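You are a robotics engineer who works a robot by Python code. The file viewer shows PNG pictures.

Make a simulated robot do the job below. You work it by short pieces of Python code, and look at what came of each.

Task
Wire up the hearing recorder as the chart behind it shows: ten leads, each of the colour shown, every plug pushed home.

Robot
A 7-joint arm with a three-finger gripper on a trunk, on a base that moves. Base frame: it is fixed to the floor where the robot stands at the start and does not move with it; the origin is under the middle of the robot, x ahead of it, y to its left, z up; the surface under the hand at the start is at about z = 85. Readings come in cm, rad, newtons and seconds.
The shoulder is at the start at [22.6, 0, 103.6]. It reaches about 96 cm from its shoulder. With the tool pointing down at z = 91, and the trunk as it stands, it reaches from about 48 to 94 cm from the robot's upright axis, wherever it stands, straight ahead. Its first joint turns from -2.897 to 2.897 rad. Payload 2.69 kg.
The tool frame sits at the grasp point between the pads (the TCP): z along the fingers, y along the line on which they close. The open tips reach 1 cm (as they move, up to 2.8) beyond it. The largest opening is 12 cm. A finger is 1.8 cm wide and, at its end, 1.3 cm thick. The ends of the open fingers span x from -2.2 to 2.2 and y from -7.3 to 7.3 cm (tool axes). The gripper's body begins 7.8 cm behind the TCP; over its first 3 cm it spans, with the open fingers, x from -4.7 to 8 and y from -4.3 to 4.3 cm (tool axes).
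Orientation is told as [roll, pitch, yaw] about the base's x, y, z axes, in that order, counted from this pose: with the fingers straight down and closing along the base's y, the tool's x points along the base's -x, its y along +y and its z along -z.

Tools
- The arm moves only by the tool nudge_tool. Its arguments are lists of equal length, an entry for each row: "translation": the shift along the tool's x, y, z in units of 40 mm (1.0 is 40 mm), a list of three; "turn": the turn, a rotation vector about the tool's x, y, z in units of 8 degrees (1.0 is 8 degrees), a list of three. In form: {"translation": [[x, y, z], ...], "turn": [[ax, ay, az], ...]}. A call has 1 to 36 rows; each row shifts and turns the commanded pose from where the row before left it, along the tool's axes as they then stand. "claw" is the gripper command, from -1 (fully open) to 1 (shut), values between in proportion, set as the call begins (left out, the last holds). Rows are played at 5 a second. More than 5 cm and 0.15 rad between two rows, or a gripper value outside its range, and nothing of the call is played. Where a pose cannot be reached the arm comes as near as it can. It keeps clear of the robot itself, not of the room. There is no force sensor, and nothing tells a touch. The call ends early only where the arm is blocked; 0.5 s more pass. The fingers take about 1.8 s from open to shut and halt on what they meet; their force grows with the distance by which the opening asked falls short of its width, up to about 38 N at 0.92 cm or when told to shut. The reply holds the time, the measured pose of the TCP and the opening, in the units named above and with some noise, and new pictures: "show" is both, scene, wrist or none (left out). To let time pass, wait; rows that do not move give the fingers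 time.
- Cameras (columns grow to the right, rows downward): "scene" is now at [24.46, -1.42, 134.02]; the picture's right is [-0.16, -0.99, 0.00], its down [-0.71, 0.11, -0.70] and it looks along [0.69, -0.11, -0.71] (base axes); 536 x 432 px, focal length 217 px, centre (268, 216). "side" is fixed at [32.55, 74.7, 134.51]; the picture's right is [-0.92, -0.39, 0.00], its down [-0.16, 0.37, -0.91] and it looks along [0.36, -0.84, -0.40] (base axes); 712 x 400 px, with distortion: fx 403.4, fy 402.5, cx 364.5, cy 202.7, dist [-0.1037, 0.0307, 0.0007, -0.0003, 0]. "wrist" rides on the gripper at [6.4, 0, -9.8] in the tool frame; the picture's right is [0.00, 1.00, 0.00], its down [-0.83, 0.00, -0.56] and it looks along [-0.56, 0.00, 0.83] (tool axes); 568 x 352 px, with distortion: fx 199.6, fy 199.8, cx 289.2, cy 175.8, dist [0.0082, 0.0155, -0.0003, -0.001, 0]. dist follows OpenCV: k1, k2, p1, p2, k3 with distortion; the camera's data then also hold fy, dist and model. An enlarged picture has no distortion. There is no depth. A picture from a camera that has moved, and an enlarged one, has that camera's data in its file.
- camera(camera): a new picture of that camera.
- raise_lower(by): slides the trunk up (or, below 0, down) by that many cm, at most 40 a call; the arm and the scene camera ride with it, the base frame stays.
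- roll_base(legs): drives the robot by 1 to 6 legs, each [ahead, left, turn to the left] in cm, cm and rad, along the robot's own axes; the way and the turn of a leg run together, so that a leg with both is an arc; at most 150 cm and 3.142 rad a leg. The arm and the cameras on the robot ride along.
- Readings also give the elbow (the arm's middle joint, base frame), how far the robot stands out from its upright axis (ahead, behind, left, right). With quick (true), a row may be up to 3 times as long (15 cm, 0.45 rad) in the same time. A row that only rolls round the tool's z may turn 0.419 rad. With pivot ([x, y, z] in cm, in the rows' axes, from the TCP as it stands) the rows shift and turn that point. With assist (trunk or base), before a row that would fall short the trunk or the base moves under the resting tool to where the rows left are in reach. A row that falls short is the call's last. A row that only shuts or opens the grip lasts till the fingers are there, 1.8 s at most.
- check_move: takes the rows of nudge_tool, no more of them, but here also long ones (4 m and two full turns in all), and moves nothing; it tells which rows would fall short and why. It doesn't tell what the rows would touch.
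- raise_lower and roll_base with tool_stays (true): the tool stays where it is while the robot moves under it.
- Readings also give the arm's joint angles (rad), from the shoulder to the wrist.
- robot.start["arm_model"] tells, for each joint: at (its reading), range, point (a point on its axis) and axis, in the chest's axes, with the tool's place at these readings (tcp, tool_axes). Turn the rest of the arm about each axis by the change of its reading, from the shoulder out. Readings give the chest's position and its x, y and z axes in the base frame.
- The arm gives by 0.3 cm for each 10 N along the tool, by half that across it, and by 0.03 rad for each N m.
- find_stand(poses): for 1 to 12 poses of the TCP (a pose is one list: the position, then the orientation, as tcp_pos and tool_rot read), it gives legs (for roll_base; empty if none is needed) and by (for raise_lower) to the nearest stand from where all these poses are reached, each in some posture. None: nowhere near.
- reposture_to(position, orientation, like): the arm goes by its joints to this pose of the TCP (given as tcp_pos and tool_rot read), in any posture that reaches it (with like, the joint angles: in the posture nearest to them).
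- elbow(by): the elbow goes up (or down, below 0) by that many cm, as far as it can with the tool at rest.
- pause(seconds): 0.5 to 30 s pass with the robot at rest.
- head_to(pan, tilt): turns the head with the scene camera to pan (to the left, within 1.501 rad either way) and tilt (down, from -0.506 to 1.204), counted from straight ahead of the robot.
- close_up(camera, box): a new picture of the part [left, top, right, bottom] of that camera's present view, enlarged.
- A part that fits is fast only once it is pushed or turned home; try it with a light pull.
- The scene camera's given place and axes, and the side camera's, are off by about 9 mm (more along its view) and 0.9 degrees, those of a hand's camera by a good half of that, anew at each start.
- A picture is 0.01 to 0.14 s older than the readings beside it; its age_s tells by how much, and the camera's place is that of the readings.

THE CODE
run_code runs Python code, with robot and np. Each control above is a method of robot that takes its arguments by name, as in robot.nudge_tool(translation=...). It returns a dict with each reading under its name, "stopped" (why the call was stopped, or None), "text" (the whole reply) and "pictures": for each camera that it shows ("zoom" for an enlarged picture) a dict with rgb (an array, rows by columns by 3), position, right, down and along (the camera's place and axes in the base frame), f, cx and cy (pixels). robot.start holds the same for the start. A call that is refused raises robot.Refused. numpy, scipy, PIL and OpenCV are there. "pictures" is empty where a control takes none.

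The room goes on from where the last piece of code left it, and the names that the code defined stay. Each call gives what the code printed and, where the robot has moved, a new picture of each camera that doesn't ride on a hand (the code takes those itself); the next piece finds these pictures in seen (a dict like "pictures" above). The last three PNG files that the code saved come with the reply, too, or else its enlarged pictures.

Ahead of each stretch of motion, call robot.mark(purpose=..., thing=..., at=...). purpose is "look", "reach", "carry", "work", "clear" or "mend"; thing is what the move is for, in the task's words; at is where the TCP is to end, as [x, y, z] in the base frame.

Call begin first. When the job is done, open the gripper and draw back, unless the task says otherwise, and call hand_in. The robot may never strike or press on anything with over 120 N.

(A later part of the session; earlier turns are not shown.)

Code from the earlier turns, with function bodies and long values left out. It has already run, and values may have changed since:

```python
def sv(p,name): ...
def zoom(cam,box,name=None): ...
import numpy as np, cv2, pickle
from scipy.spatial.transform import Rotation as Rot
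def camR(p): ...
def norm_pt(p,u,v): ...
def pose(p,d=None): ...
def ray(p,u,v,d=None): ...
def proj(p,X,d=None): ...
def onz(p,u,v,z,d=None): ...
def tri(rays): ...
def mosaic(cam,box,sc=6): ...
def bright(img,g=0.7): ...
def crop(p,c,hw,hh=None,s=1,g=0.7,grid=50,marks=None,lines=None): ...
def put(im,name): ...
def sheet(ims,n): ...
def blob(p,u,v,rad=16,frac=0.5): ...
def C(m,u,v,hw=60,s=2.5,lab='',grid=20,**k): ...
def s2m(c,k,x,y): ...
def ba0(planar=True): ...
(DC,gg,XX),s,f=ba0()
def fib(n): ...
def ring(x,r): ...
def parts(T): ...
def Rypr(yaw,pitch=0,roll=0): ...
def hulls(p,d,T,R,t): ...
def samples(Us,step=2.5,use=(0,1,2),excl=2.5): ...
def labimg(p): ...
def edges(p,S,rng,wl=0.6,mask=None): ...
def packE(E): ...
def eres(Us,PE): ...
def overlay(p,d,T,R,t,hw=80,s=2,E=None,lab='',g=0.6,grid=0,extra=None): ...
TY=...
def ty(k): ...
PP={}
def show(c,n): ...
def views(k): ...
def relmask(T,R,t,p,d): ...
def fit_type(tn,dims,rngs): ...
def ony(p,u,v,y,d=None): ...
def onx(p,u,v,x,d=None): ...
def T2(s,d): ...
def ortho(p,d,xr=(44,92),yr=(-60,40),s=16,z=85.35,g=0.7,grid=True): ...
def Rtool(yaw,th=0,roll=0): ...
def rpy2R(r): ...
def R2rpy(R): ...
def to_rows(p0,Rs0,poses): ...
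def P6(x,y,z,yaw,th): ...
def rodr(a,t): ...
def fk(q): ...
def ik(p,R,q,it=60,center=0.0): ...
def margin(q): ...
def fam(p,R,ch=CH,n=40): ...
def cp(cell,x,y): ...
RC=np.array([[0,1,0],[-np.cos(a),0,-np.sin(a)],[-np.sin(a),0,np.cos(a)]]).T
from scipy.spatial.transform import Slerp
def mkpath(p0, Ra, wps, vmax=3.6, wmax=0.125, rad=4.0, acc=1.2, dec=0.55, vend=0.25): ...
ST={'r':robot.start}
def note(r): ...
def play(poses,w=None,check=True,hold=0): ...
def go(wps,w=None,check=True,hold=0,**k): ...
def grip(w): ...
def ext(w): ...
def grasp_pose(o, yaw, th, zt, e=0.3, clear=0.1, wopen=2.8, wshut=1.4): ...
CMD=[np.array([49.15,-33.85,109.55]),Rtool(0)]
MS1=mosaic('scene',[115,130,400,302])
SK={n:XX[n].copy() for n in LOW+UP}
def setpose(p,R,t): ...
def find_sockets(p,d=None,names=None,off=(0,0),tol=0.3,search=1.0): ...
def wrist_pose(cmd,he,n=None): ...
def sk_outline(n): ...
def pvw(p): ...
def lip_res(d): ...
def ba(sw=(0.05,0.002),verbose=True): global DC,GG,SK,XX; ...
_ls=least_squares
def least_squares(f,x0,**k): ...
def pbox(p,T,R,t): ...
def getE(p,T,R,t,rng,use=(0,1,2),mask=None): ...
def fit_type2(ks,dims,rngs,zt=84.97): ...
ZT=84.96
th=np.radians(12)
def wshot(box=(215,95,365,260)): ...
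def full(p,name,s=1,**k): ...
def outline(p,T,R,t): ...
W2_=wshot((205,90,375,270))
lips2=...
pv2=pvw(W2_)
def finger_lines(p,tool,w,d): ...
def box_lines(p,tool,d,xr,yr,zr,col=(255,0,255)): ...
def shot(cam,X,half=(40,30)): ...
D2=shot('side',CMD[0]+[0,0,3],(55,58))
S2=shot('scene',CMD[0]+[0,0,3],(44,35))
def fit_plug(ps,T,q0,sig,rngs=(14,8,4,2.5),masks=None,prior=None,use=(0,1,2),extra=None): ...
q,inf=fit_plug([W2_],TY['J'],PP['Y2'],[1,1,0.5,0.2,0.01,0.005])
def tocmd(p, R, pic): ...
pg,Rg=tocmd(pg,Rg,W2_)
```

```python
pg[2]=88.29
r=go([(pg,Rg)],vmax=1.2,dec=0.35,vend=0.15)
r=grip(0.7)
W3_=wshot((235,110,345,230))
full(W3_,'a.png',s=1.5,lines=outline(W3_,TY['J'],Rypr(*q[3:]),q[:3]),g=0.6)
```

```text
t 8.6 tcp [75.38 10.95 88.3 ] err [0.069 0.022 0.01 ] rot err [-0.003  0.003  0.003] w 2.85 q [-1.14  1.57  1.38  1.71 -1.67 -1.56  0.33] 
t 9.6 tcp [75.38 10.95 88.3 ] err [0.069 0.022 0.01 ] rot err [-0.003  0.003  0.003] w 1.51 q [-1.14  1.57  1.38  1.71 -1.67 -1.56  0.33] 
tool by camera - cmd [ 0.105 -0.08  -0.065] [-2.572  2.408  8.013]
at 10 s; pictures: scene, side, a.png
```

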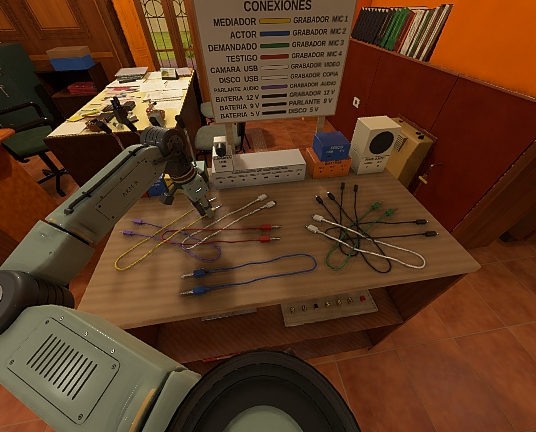

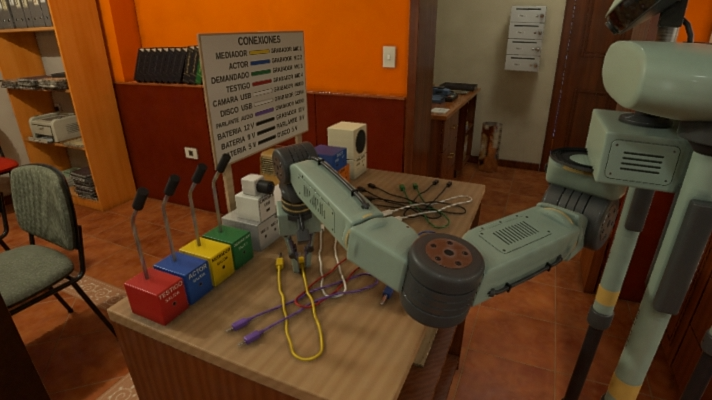

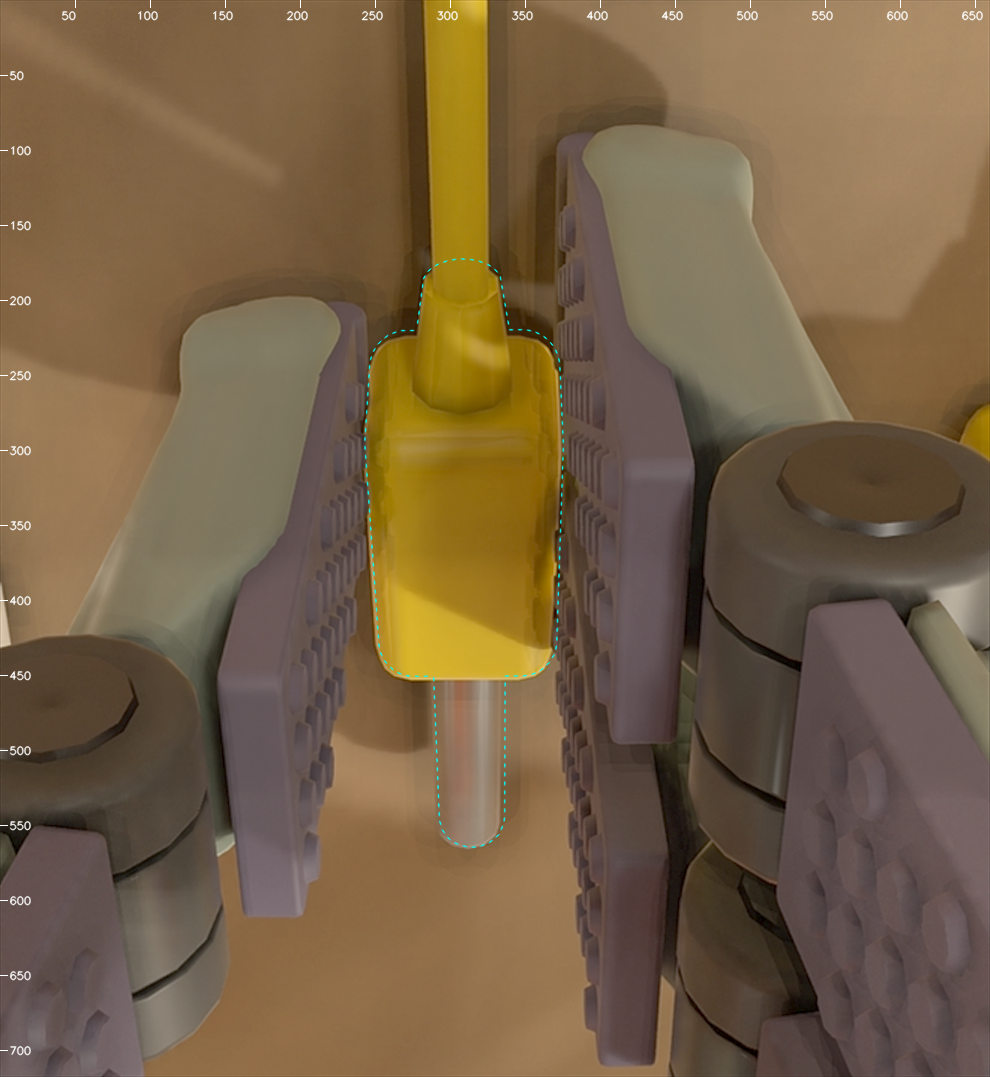

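```python
def handview(p,th):
    # the wrist picture in a level frame with the TCP at the origin and the hand at yaw 0
    q=setpose(p,Rtool(0,th)@RC,Rtool(0,th)@np.array([6.4,0,-9.8])); q['d']=DC['W'].copy(); return q
def inhand(p,th,T,q0,sig=(0.5,0.3,0.05,0.1,0.01,0.01),**k):
    hv=handview(p,th); q,inf=fit_plug([hv],T,q0,sig,**k); return q,inf,hv
T=TY['J']; q0=np.array([ext(1.45)*np.sin(th)+2.2*np.cos(th)+0.25,0,ZT+T['H']/2-88.29,0,0,0])
qh,inf,hv=inhand(W3_,th,T,q0); print(q0,qh,inf)
qh2,inf,hv=inhand(W3_,th,T,q0,sig=(0.5,0.3,1,0.1,0.2,0.01)); print(qh2,inf)
FY=-GG[1]   # heading of the sockets' axis
def tool_for(sock,gap,qh,th,T,level=True,yaw=None,roll=0):
    # tool pose that puts the plug's tip 'gap' before the face
    Rp=Rypr(FY if yaw is None else yaw,0,roll); o=SK[sock]-Rp[:,0]*(gap+T['pl'])
    A=Rp@Rypr(*qh[3:]).T
    return o-A@qh[:3],A@Rtool(0,th)
pi_,Ri=tool_for('MED',1.0,qh,th,T); print(pi_,R2rpy(Ri))
robot.mark(purpose='carry',thing='yellow lead to MEDIADOR',at=tool_for('MED',-T['pl'],qh,th,T)[0].tolist())
mid=Slerp([0,1],Rot.from_matrix([CMD[1],Ri]))
r=go([(CMD[0]+[0,0,4.5],mid(0.08).as_matrix()),(pi_+[-2.8,-1.5,1.8],mid(0.95).as_matrix()),(pi_,Ri)],vmax=2.4,rad=3,dec=0.4,vend=0.2)
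W4_=wshot((235,110,345,250))
full(W4_,'a.png',s=1.3,lines=outline(handview(W4_,th),T,Rypr(*qh[3:]),qh[:3]),marks=[proj(W4_,SK['MED'],W4_['d'])],g=0.6)
```

```text
[ 2.965  0.    -2.594  0.     0.     0.   ] [ 2.988 -0.022 -2.564 -0.009  0.    -0.   ] (345, 0.17)
[ 2.959 -0.021 -2.537 -0.009  0.005  0.003] (343, 0.19)
[81.108 21.18  90.678] [ 0.    -0.21   0.012]
t 12.8 tcp [81.12 21.22 90.54] err [ 0.012  0.04  -0.138] rot err [-0.002  0.001 -0.002] w 0.68 q [-1.1   1.68  1.42  1.45 -1.58 -1.53 -0.37] 
tool by camera - cmd [0.128 0.003 0.026] [-0.386 -1.985  2.198]
at 13 s; pictures: scene, side, a.png
```

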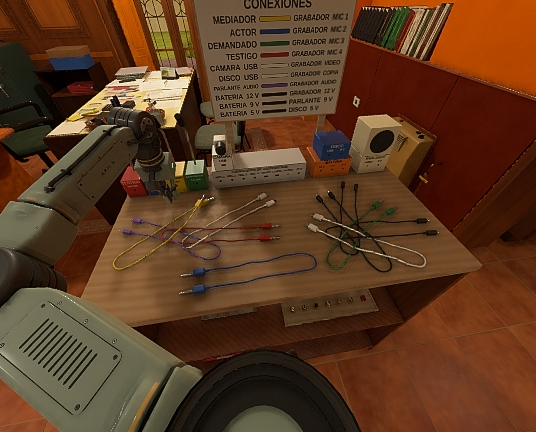

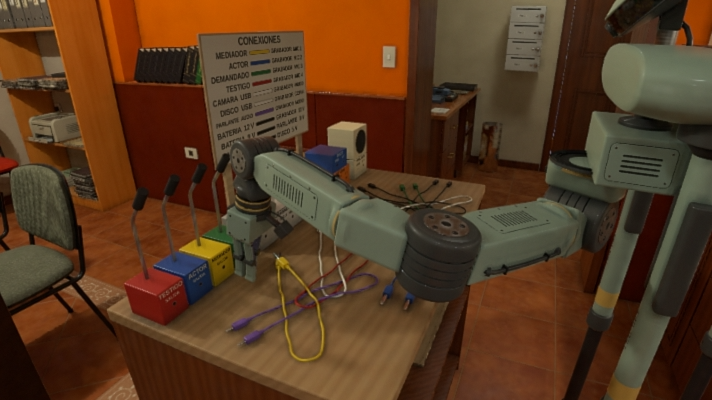

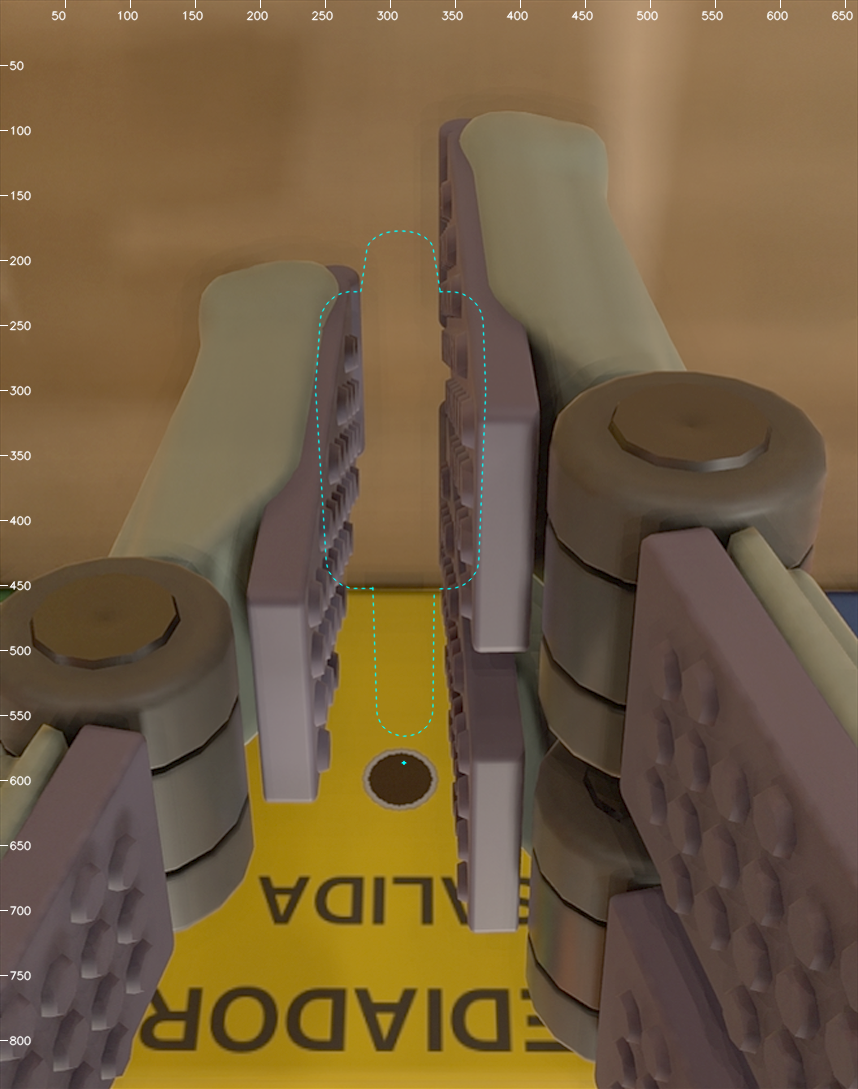

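```python
D3=shot('side',np.array([74,15,85.5]),(75,62)); S3=shot('scene',np.array([76,13,85.5]),(44,35))
full(D3,'a.png',s=1.3,g=0.65); full(S3,'b.png',s=2,g=0.65)
r=robot.camera(camera='wrist'); put(bright(cv2.resize(r['pictures']['wrist']['rgb'],None,fx=2,fy=2,interpolation=cv2.INTER_CUBIC)),'c.png')
```

```text
at 13 s; pictures: a.png, b.png, c.png
```

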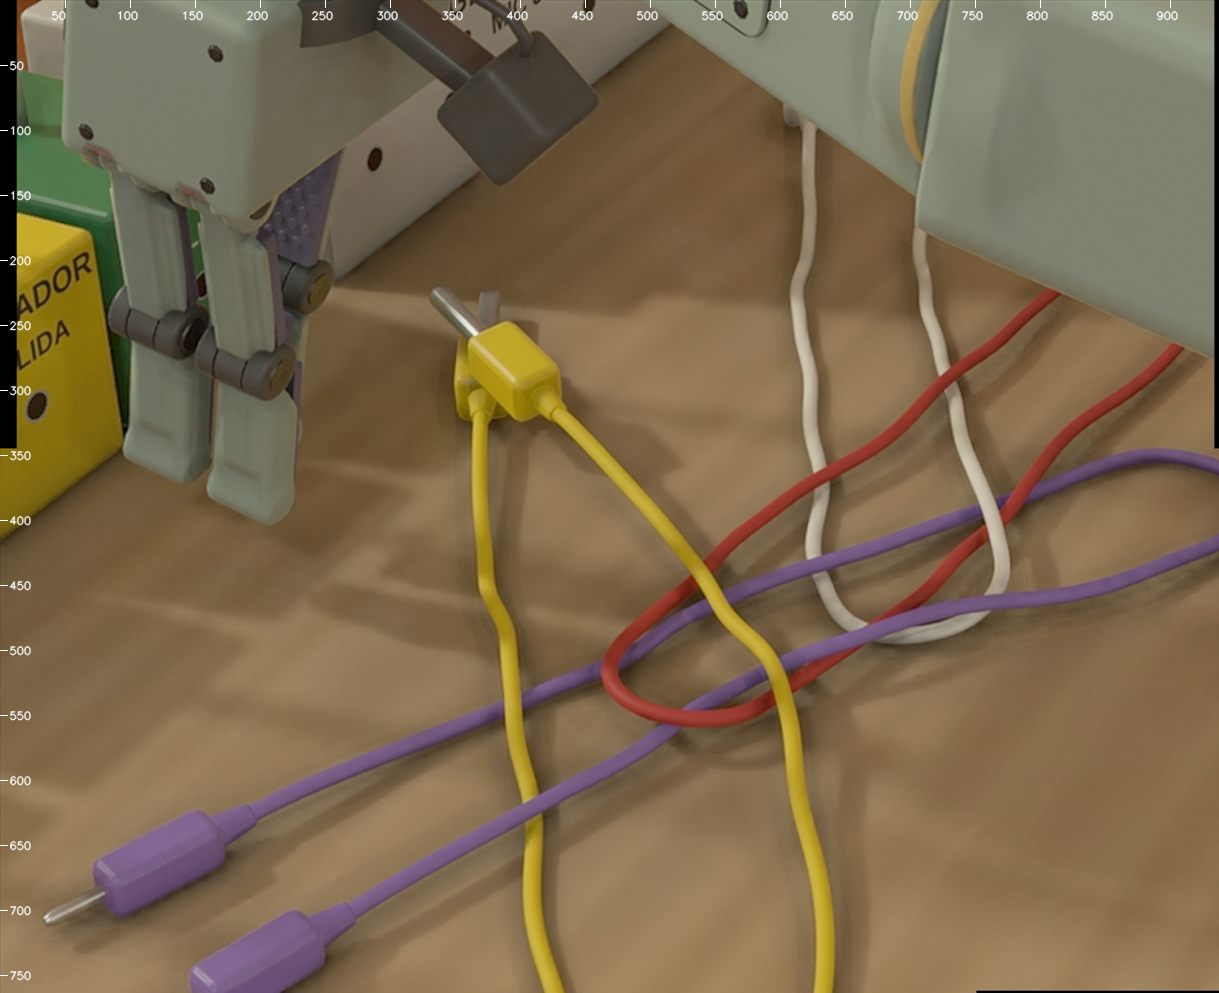

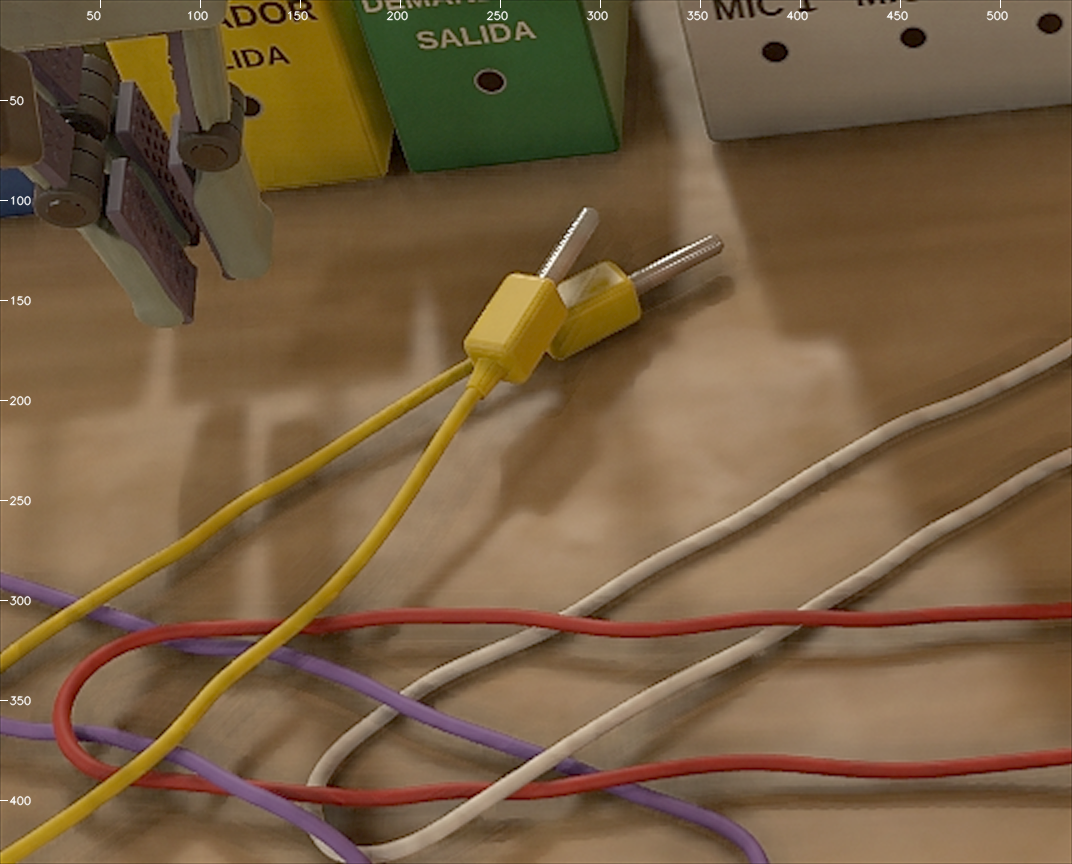

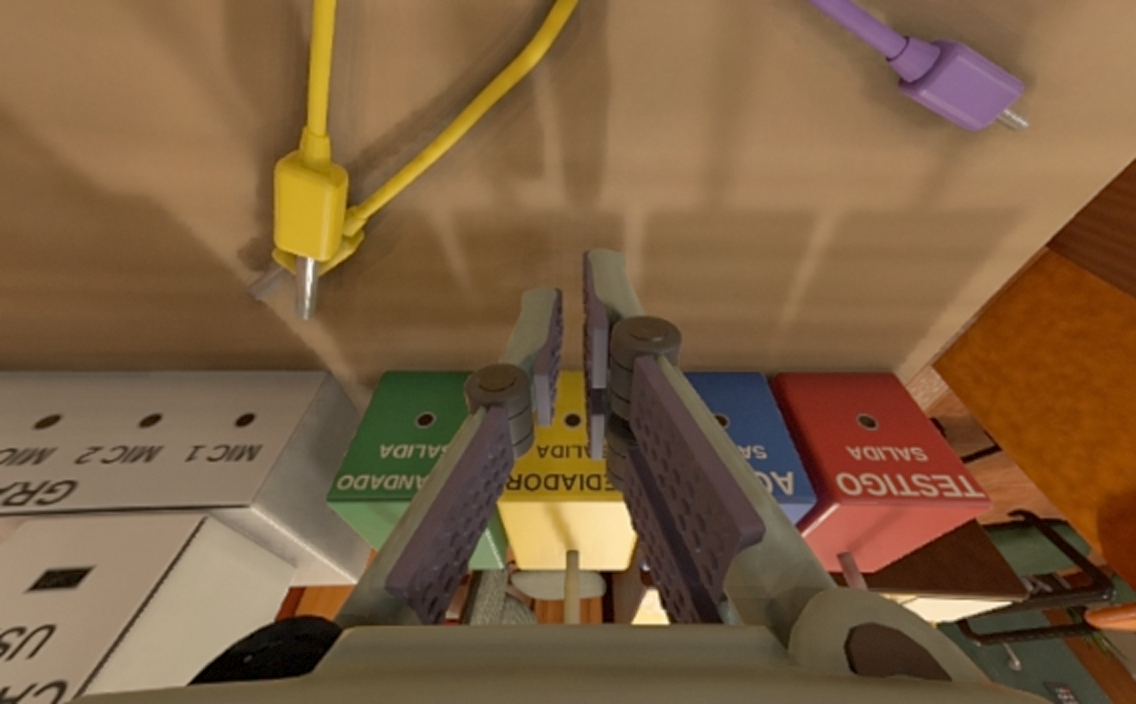

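```python
W5_=wshot((100,30,215,175))
def register(p,names=None,sig=(0.1,0.004),search=1.6,verbose=True):
    o=find_sockets(p,p['d'],names=names,search=search); d0=p['d'].copy(); ks=list(o)
    if not ks: print('no sockets'); return o
    X=np.array([SK[k] for k in ks]); U=np.array([o[k] for k in ks])
    s=_ls(lambda x:np.r_[((proj(p,X,d0+x)-U)/0.3).ravel(),x/np.repeat(sig,3)],np.zeros(6),x_scale='jac'); p['d']=d0+s.x
    if verbose: print('reg',ks,s.x[:3],s.x[3:]*1000,'res',np.abs(proj(p,X,p['d'])-U).max().round(2))
    return o
register(D3,sig=(0.01,0.0003)); register(S3,sig=(0.03,0.001))
tip,e1=tri([ray(D3,434/1.3,291/1.3,D3['d']),ray(S3,592/2,208/2,S3['d'])]); rl,e2=tri([ray(D3,558/1.3,413/1.3,D3['d']),ray(S3,479/2,392/2,S3['d'])])
e=(tip-rl); print(tip,rl,e1,e2,np.linalg.norm(e)); e/=np.linalg.norm(e)
q0=np.r_[tip-e*T['pl'],np.arctan2(e[1],e[0]),-np.arcsin(e[2]),0]
q,inf=fit_plug([D3,S3],T,q0,[1,1,1,0.2,0.2,0.5],rngs=(6,4,3,2.5)); print(q0,q,inf)
put(sheet([overlay(p,p['d'],T,Rypr(*q[3:]),q[:3],hw=hw,s=s) for p,hw,s in ((D3,100,2.5),(S3,70,3.5),(W5_,330,0.75))],3),'a.png')
S4=mosaic('scene',[110,185,215,275]); S4['d']=S3['d']
a=ortho(MS1,MS1['d'],xr=(55,88),yr=(2,38),s=20); b=ortho(S4,S4['d'],xr=(55,88),yr=(2,38),s=20)
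put(sheet([a,b],2),'b.png')
```

```text
tool by camera - cmd [0.128 0.003 0.026] [-0.386 -1.985  2.198]
reg ['MED', 'M1'] [-0.001 -0.001  0.   ] [ 0.041 -0.065  0.066] res 0.19
reg ['DEM', 'M1', 'M2', 'M3'] [ 0.     0.    -0.001] [ 0.001 -0.007  0.02 ] res 0.05
[82.376 11.366 87.608] [76.41  14.18  86.729] [0.01, 0.01] [0.01, 0.01] 6.654813423829922
[79.739 12.609 87.22  -0.441 -0.132  0.   ] [79.642 12.689 87.238 -0.454 -0.121 -0.033] (208, 0.09)
at 13 s; pictures: a.png, b.png
```

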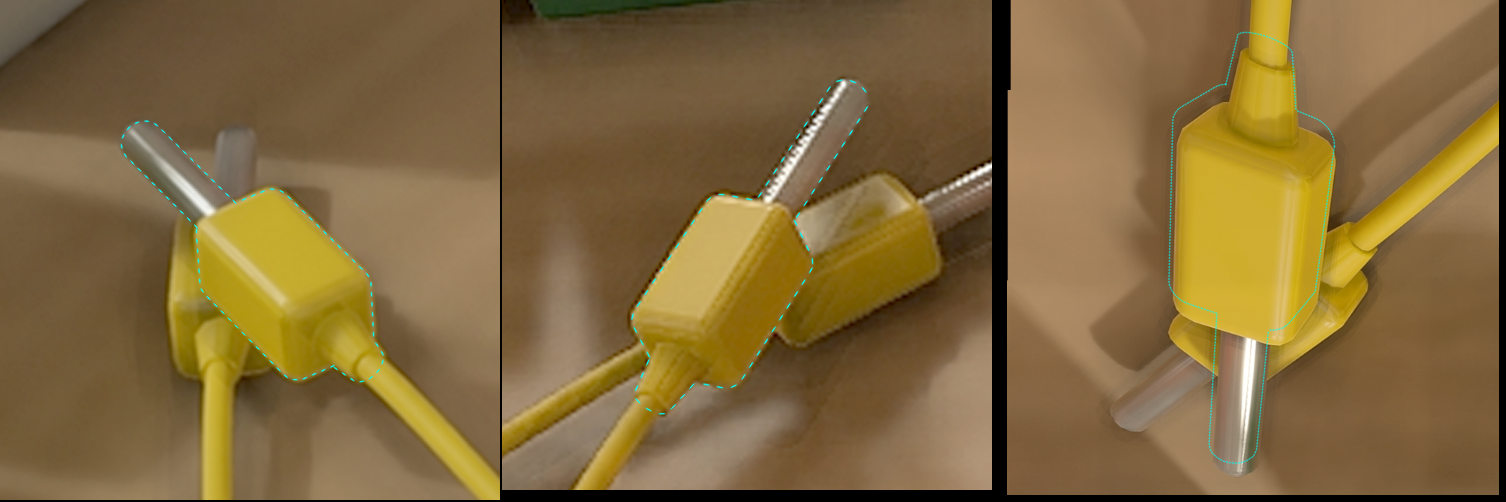

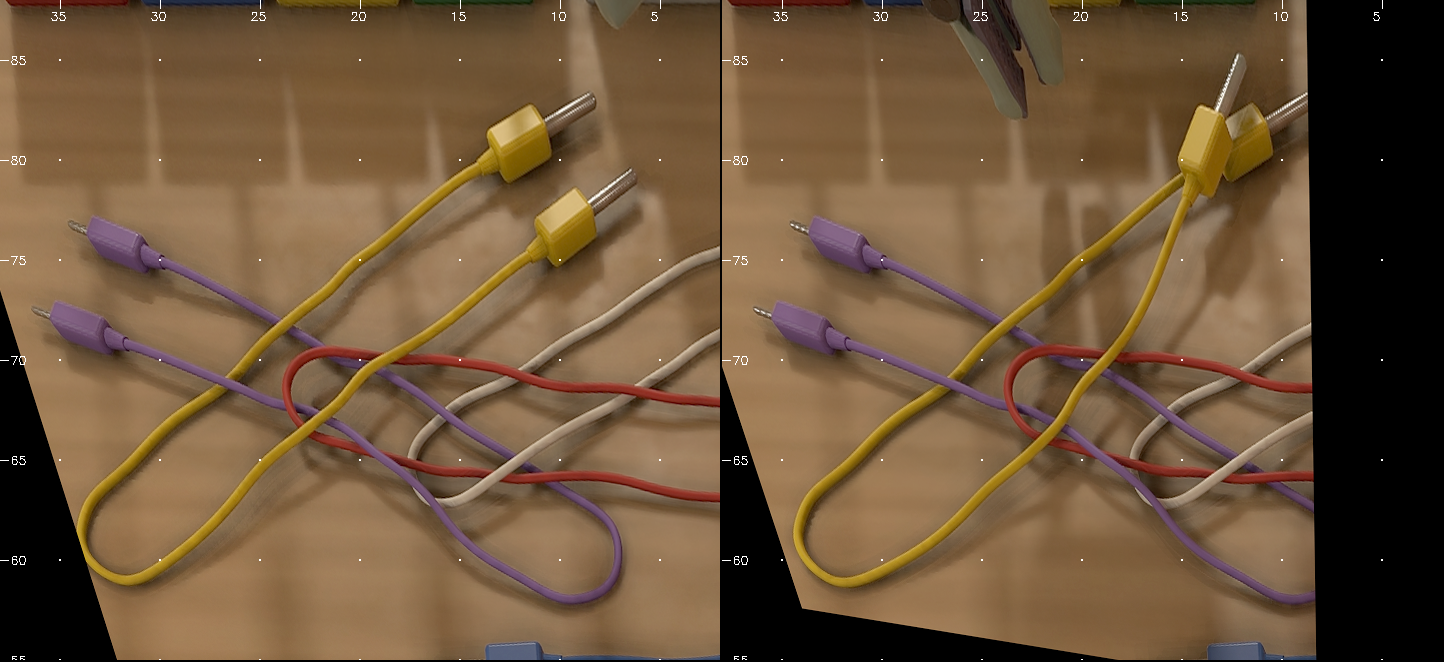

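```python
def grasp_rel(q,T,th,depth,e,wshut=None,roll=None):
    # tool pose from the plug's pose q: th lean against the plug, depth: fingertip line below the plug's axis at the thumb's middle, e: face ahead of the finger's corner
    Rp=Rypr(q[3],q[4],q[5] if roll is None else roll); x=ext(wshut or T['W'])
    qh=np.array([x*np.sin(th)+2.2*np.cos(th)+e,0,-x*np.cos(th)+depth,0,0,0])
    return q[:3]-Rp@qh[:3],Rp@Rtool(0,th),qh
def corners(p,R,w):
    z=ext(w); return np.array([p+R@np.array([x,s*y,z]) for (xs,s) in (((0.9,-0.9),-1),((2.2,0.4),1),((-0.4,-2.2),1)) for x in xs for y in (w/2,w/2+1.3)])
th=np.radians(9)
pg,Rg,qh=grasp_rel(q,T,th,0.4,0.03); print(pg,R2rpy(Rg)); print(corners(pg,Rg,2.6))
robot.mark(purpose='mend',thing='yellow lead, fallen plug',at=pg.tolist())
mid=Slerp([0,1],Rot.from_matrix([CMD[1],Rg]))
r=go([(CMD[0]+[-2,-2,2.2],mid(0.3).as_matrix()),(pg+[0,0.3,4.2],mid(0.95).as_matrix()),(pg+[0,0,2.2],Rg)],w=2.6,vmax=2.4,rad=2.5)
W6_=wshot((235,95,345,250))
register(W6_)
q2,inf=fit_plug([W6_],T,q,[0.3,0.3,0.3,0.05,0.02,0.02]); print(q2,q2-q,inf)
full(W6_,'a.png',s=1.2,lines=outline(W6_,T,Rypr(*q2[3:]),q2[:3]),g=0.6)
```

```text
[77.084 14.019 89.182] [-0.034 -0.278 -0.448]
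[[76.376 12.813 86.304]
 [75.802 11.647 86.346]
 [77.936 12.063 86.797]
 [77.362 10.897 86.84 ]
 [76.397 15.686 85.862]
 [76.971 16.852 85.82 ]
 [77.957 14.936 86.356]
 [78.531 16.101 86.314]
 [78.651 14.602 86.575]
 [79.225 15.768 86.533]
 [80.211 13.852 87.069]
 [80.785 15.018 87.027]]
t 14.9 tcp [77.1  14.01 91.42] err [ 0.016 -0.009  0.038] rot err [ 0.004 -0.003  0.006] w 2.59 q [-1.18  1.61  1.35  1.7  -1.65 -1.51 -0.08] 
tool by camera - cmd [ 0.113 -0.073 -0.033] [ 2.868 -0.56   9.678]
reg ['M1', 'M2'] [ 0.021 -0.061 -0.1  ] [ 1.016 -2.69   1.467] res 0.16
[79.646 12.702 87.291 -0.452 -0.112 -0.057] [ 0.004  0.013  0.052  0.002  0.008 -0.024] (357, 0.15)
at 15 s; pictures: scene, side, a.png
```

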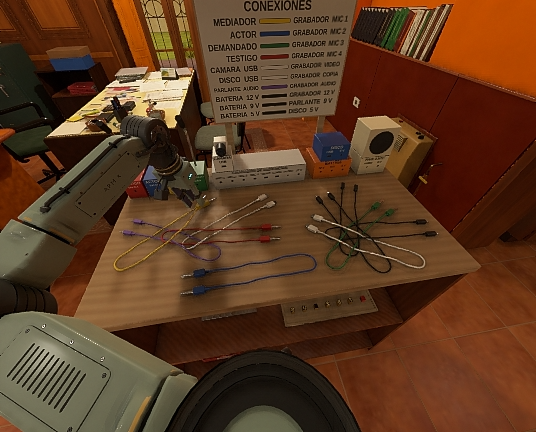

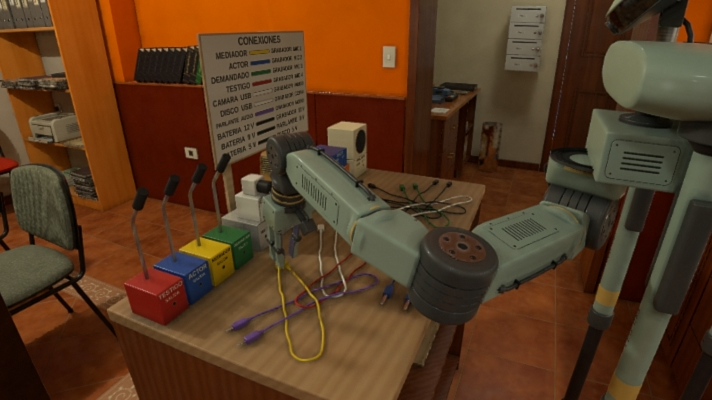

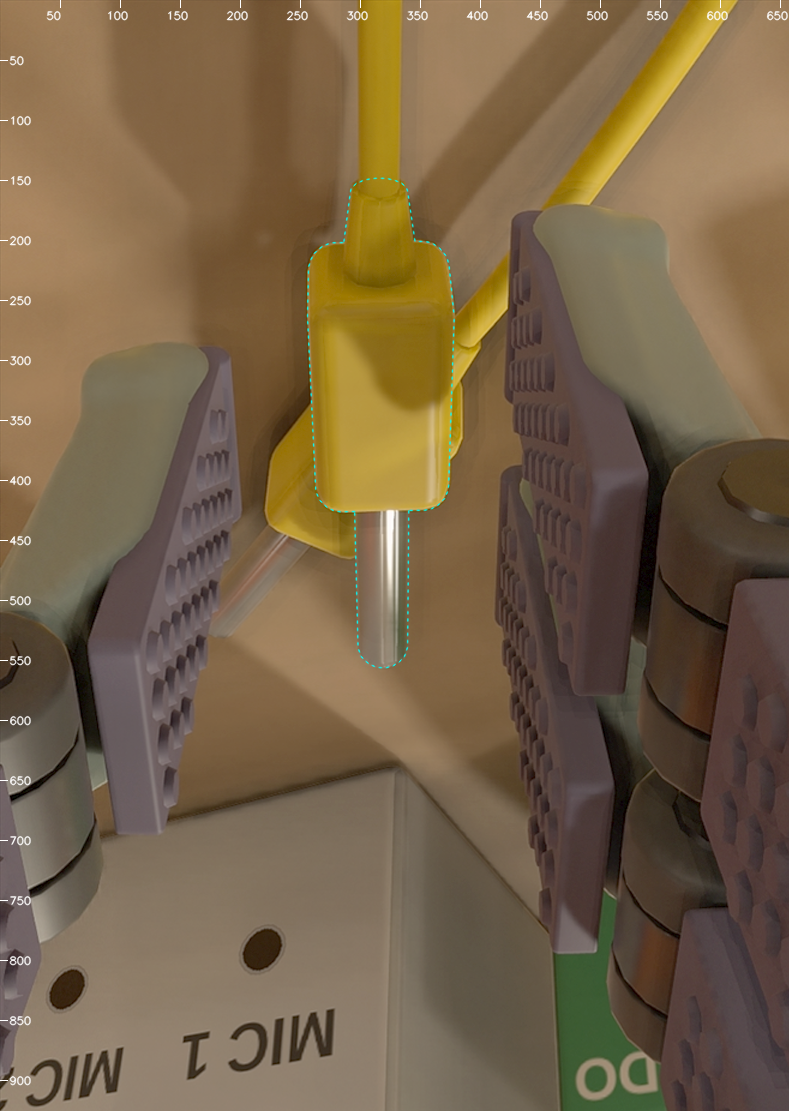

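```python
def tool_of(p):
    Rc,tc=pose(p,p['d']); Rm,tm=pose(pvw(p),DC['W']); R=Rc@Rm.T; return tc-R@tm,R
def tocmd(p,R,pic):
    tp,Rt=tool_of(pic); A=pic['cmd'][1]@Rt.T
    return pic['cmd'][0]+(p-tp),A@R
tp,Rt=tool_of(W6_); print(tp-CMD[0],Rot.from_matrix(Rt@CMD[1].T).as_rotvec()*1000)
qq=(q+q2)/2
pg,Rg,qh=grasp_rel(qq,T,th,0.4,0.03); pg,Rg=tocmd(pg,Rg,W6_); print(pg,pg-CMD[0])
r=go([(pg,Rg)],vmax=1.2,dec=0.35,vend=0.15)
r=grip(0.3)
W7_=wshot((243,115,337,220))
qa,inf,hv=inhand(W7_,th,T,qh,sig=(0.5,0.3,0.15,0.1,0.03,0.01)); print(qh,qa,inf)
robot.mark(purpose='carry',thing='yellow lead to MEDIADOR',at=tool_for('MED',-T['pl'],qa,th,T)[0].tolist())
pi_,Ri=tool_for('MED',1.0,qa,th,T)
mid=Slerp([0,1],Rot.from_matrix([CMD[1],Ri]))
r=go([(CMD[0]+[0.2,0.4,1.8],mid(0.1).as_matrix()),(CMD[0]+[1,3,2.4],mid(0.45).as_matrix())],vmax=1.2,rad=1.2,dec=0.4)
W8_=wshot((243,115,337,220))
qb,inf,hv8=inhand(W8_,th,T,qa,sig=(0.5,0.3,0.15,0.1,0.1,0.01)); print(qb,qb-qa,inf)
full(W7_,'a.png',s=1.3,lines=outline(hv,T,Rypr(*qa[3:]),qa[:3]),g=0.6);full(W8_,'b.png',s=1.3,lines=outline(hv8,T,Rypr(*qa[3:]),qa[:3]),g=0.6)
```

```text
[-0.004 -0.028 -0.023] [2.716 0.542 6.649]
[77.108 14.073 89.243] [ 0.024  0.054 -2.139]
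t 15.9 tcp [77.15 13.97 89.31] err [ 0.042 -0.103  0.067] rot err [0.    0.003 0.002] w 2.59 q [-1.18  1.57  1.37  1.69 -1.63 -1.49 -0.06] 
t 16.8 tcp [77.15 13.97 89.3 ] err [ 0.042 -0.103  0.057] rot err [0.    0.003 0.002] w 1.51 q [-1.18  1.57  1.37  1.69 -1.63 -1.49 -0.06] 
tool by camera - cmd [ 0.086 -0.103  0.023] [-2.149  0.257  6.928]
[ 2.627  0.    -2.278  0.     0.     0.   ] [ 2.617 -0.02  -2.287 -0.005  0.    -0.   ] (366, 0.2)
t 18.2 tcp [78.15 16.97 91.64] err [ 0.042 -0.103 -0.003] rot err [ 0.005 -0.003 -0.001] w 1.51 q [-1.16  1.65  1.37  1.6  -1.64 -1.54 -0.21] 
tool by camera - cmd [ 0.028 -0.085 -0.054] [ 1.067 -0.941  2.724]
[ 2.676 -0.02  -2.333 -0.006 -0.008 -0.003] [ 0.06  -0.001 -0.046 -0.001 -0.008 -0.002] (365, 0.21)
at 18 s; pictures: scene, side, a.png, b.png
```

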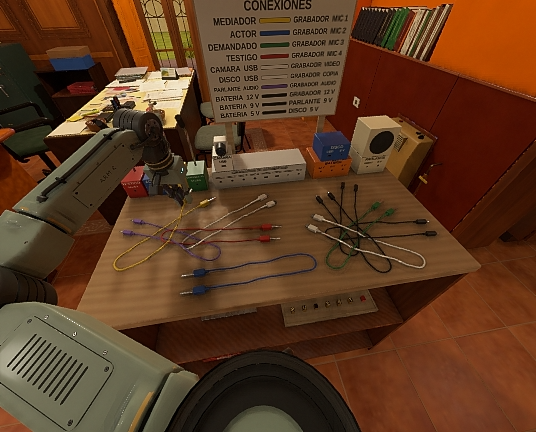

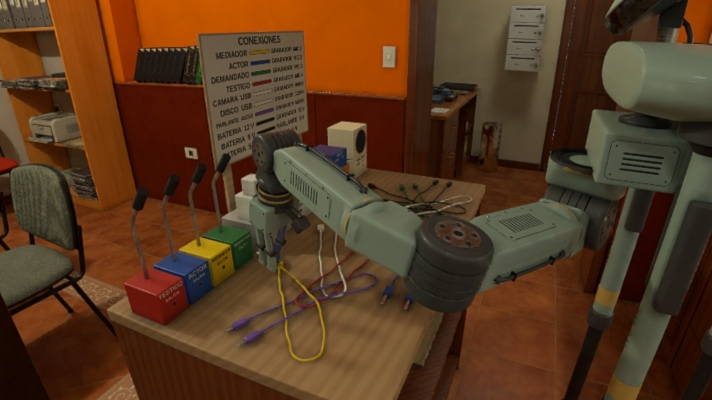

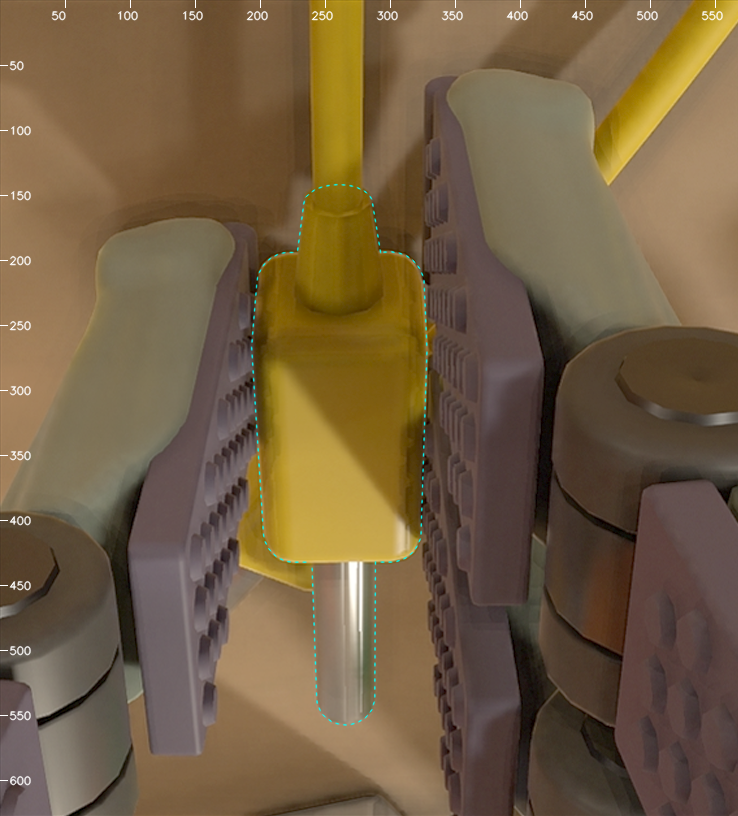

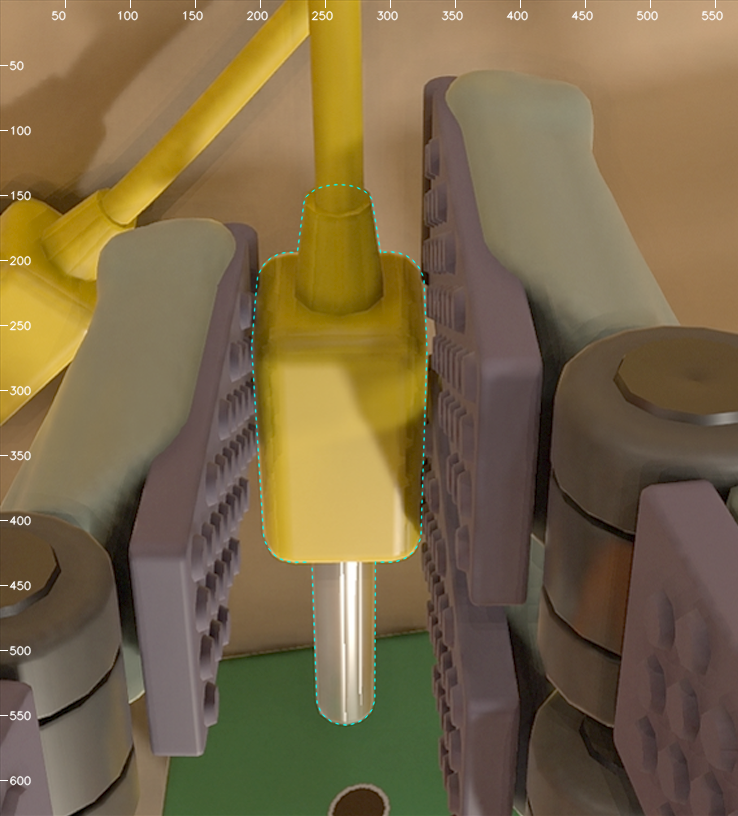

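```python
pi_,Ri=tool_for('MED',0.8,qa,th,T)
r=go([(pi_+[-1.6,-0.6,0.3],Slerp([0,1],Rot.from_matrix([CMD[1],Ri]))(0.85).as_matrix()),(pi_,Ri)],vmax=1.6,rad=1.5,dec=0.35,vend=0.15)
W9_=wshot((185,115,395,232))
o=register(W9_)
D9=shot('side',SK['MED']+[-2,0,0],(50,30)); register(D9,sig=(0.01,0.0003))
def world_plug(qh,th,tool):
    tp,Rt=tool; A=Rt@Rtool(0,th).T; return np.r_[tp+A@qh[:3],Rot.from_matrix(A@Rypr(*qh[3:])).as_euler('ZYX')]
qc,inf,hv=inhand(W9_,th,T,qa,sig=(0.5,0.3,0.05,0.1,0.02,0.01)); print(qc-qa,inf)
tl=tool_of(W9_); print('tool-cmd',tl[0]-CMD[0],Rot.from_matrix(tl[1]@CMD[1].T).as_rotvec()*1000)
qw=world_plug(qa,th,tl); tip=qw[:3]+Rypr(*qw[3:])[:,0]*T['pl']; print(qw,'tip-socket',tip-SK['MED'])
full(W9_,'a.png',s=1,lines=outline(W9_,T,Rypr(*qw[3:]),qw[:3]),g=0.6,marks=[proj(W9_,SK[n],W9_['d']) for n in SK])
put(crop(D9,proj(D9,tip+[-1.5,0,0],D9['d']),130,90,s=4,lines=outline(D9,T,Rypr(*qw[3:]),qw[:3]),g=0.6,grid=20),'b.png')
```

```text
t 19.9 tcp [81.72 21.23 90.42] err [0.04  0.038 0.018] rot err [-0.001  0.    -0.002] w 1.51 q [-1.06  1.68  1.44  1.37 -1.6  -1.57 -0.33] 
tool by camera - cmd [ 0.031 -0.006  0.136] [-3.055 -1.541  2.194]
reg ['MED', 'DEM'] [ 0.026 -0.137 -0.006] [3.881 0.49  0.549] res 0.01
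reg ['ACT', 'MED'] [-0.     0.001 -0.   ] [-0.056 -0.035 -0.014] res 0.02
[ 0.047 -0.003 -0.027 -0.002 -0.011 -0.001] (368, 0.21)
tool-cmd [-0.107  0.024  0.015] [-2.344  2.344  2.12 ]
[84.185 21.218 88.124  0.005  0.002 -0.002] tip-socket [-0.912  0.028  0.002]
at 20 s; pictures: scene, side, a.png, b.png
```

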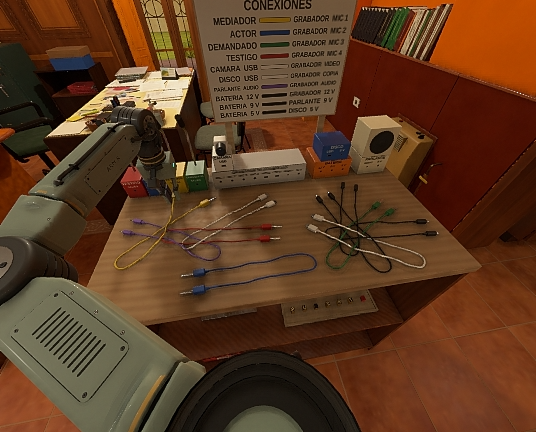

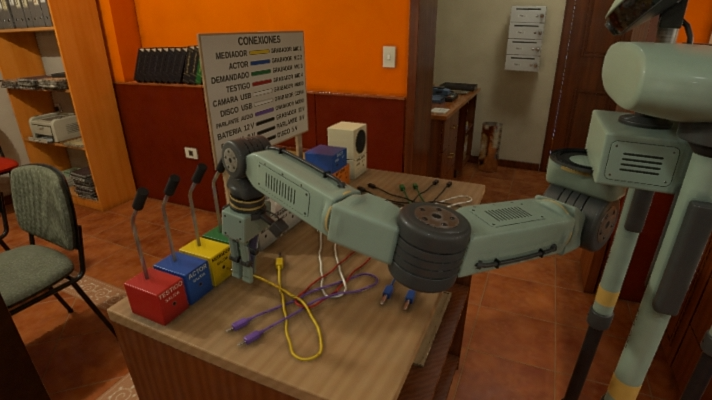

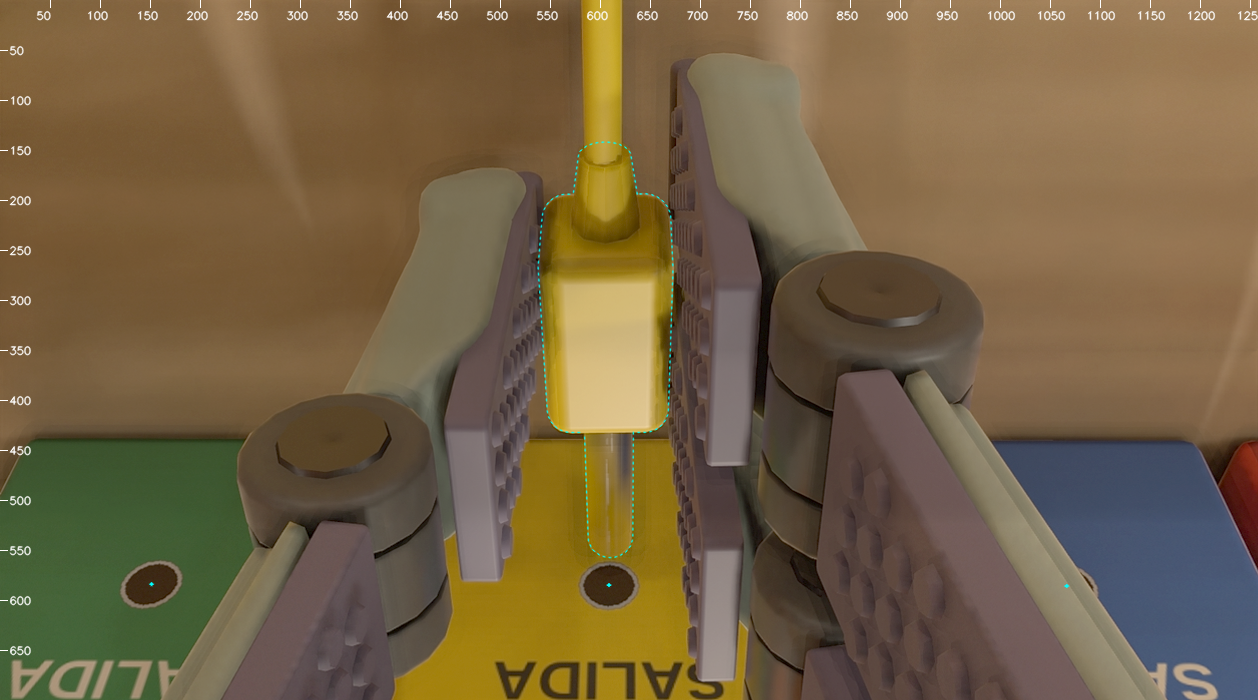

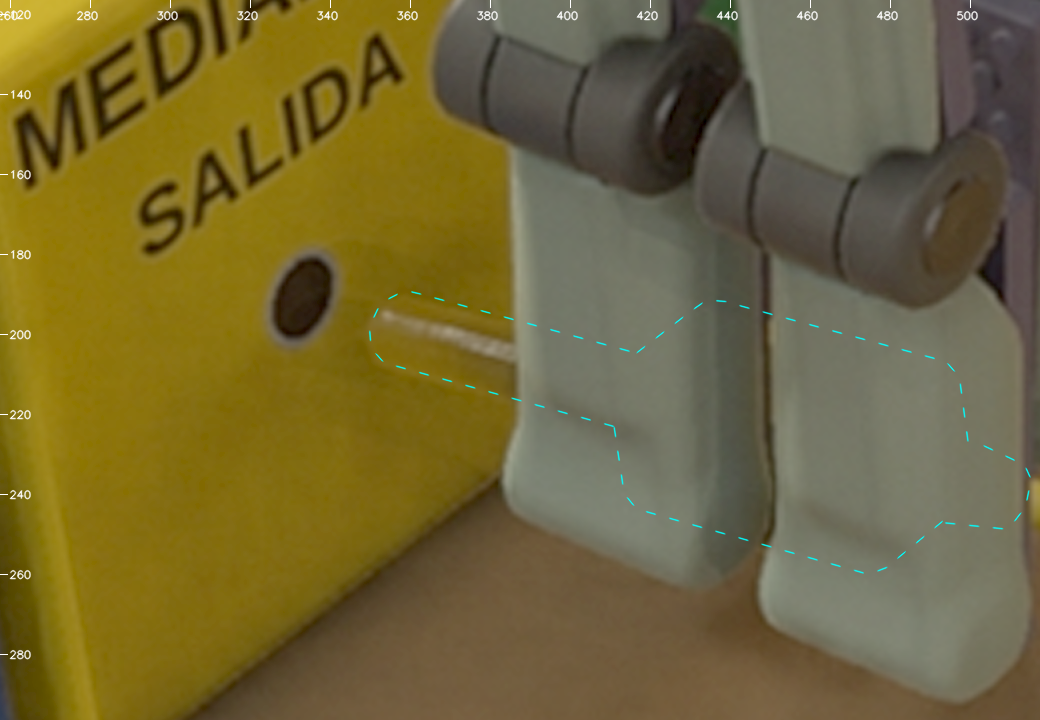

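```python
def enh(im,lo=1,hi=99):
    a=im.astype(float); l,h=np.percentile(a,lo,axis=(0,1)),np.percentile(a,hi,axis=(0,1)); return np.clip((a-l)/(h-l)*255,0,255).astype(np.uint8)
put(enh(crop(D9,proj(D9,tip,D9['d']),35,25,s=12,g=1,grid=0)),'c.png')
ph,Rh=tool_for('MED',-T['pl'],qa,th,T); ph,Rh=tocmd(ph,Rh,W9_); print(ph-CMD[0],Rot.from_matrix(Rh@CMD[1].T).as_rotvec())
ax=np.array([np.cos(FY),np.sin(FY),0])
robot.mark(purpose='work',thing='push the yellow plug home in MEDIADOR',at=ph.tolist())
r=go([(ph-ax*(T['pl']+0.35),Rh),(ph-ax*0.4,Rh)],vmax=0.55,rad=0.2,acc=0.3,dec=0.2,vend=0.15)
W10=wshot((185,115,395,232)); register(W10)
qc,inf,hv=inhand(W10,th,T,qa,sig=(0.5,0.3,0.05,0.1,0.02,0.01),use=(0,2)); print(qc-qa,inf)
tl=tool_of(W10); print('tool-cmd',tl[0]-CMD[0],Rot.from_matrix(tl[1]@CMD[1].T).as_rotvec()*1000)
qw=world_plug(qa,th,tl); print('face-socket',qw[:3]-SK['MED'],qw[3:])
full(W10,'a.png',s=1,lines=outline(W10,T,Rypr(*qw[3:]),qw[:3]),g=0.6,marks=[proj(W10,SK[n],W10['d']) for n in SK])
```

```text
[ 3.848 -0.013 -0.015] [ 0.002 -0.002 -0.002]
t 21.9 tcp [85.02 21.27 90.55] err [-0.107  0.092  0.164] rot err [0.003 0.01  0.001] w 1.51 q [-0.95  1.68  1.44  1.21 -1.58 -1.58 -0.27] 
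tool by camera - cmd [-0.146  0.037  0.125] [-0.69   5.383  2.768]
reg ['ACT', 'DEM'] [ 0.001 -0.085 -0.057] [2.029 0.051 1.676] res 0.01
[ 0.018  0.002 -0.009 -0.001 -0.004  0.   ] (256, 0.55)
tool-cmd [-0.265  0.037  0.093] [0.477 7.418 1.577]
face-socket [-0.569  0.017  0.065] [0.002 0.005 0.003]
at 22 s; pictures: scene, side, c.png, a.png
```

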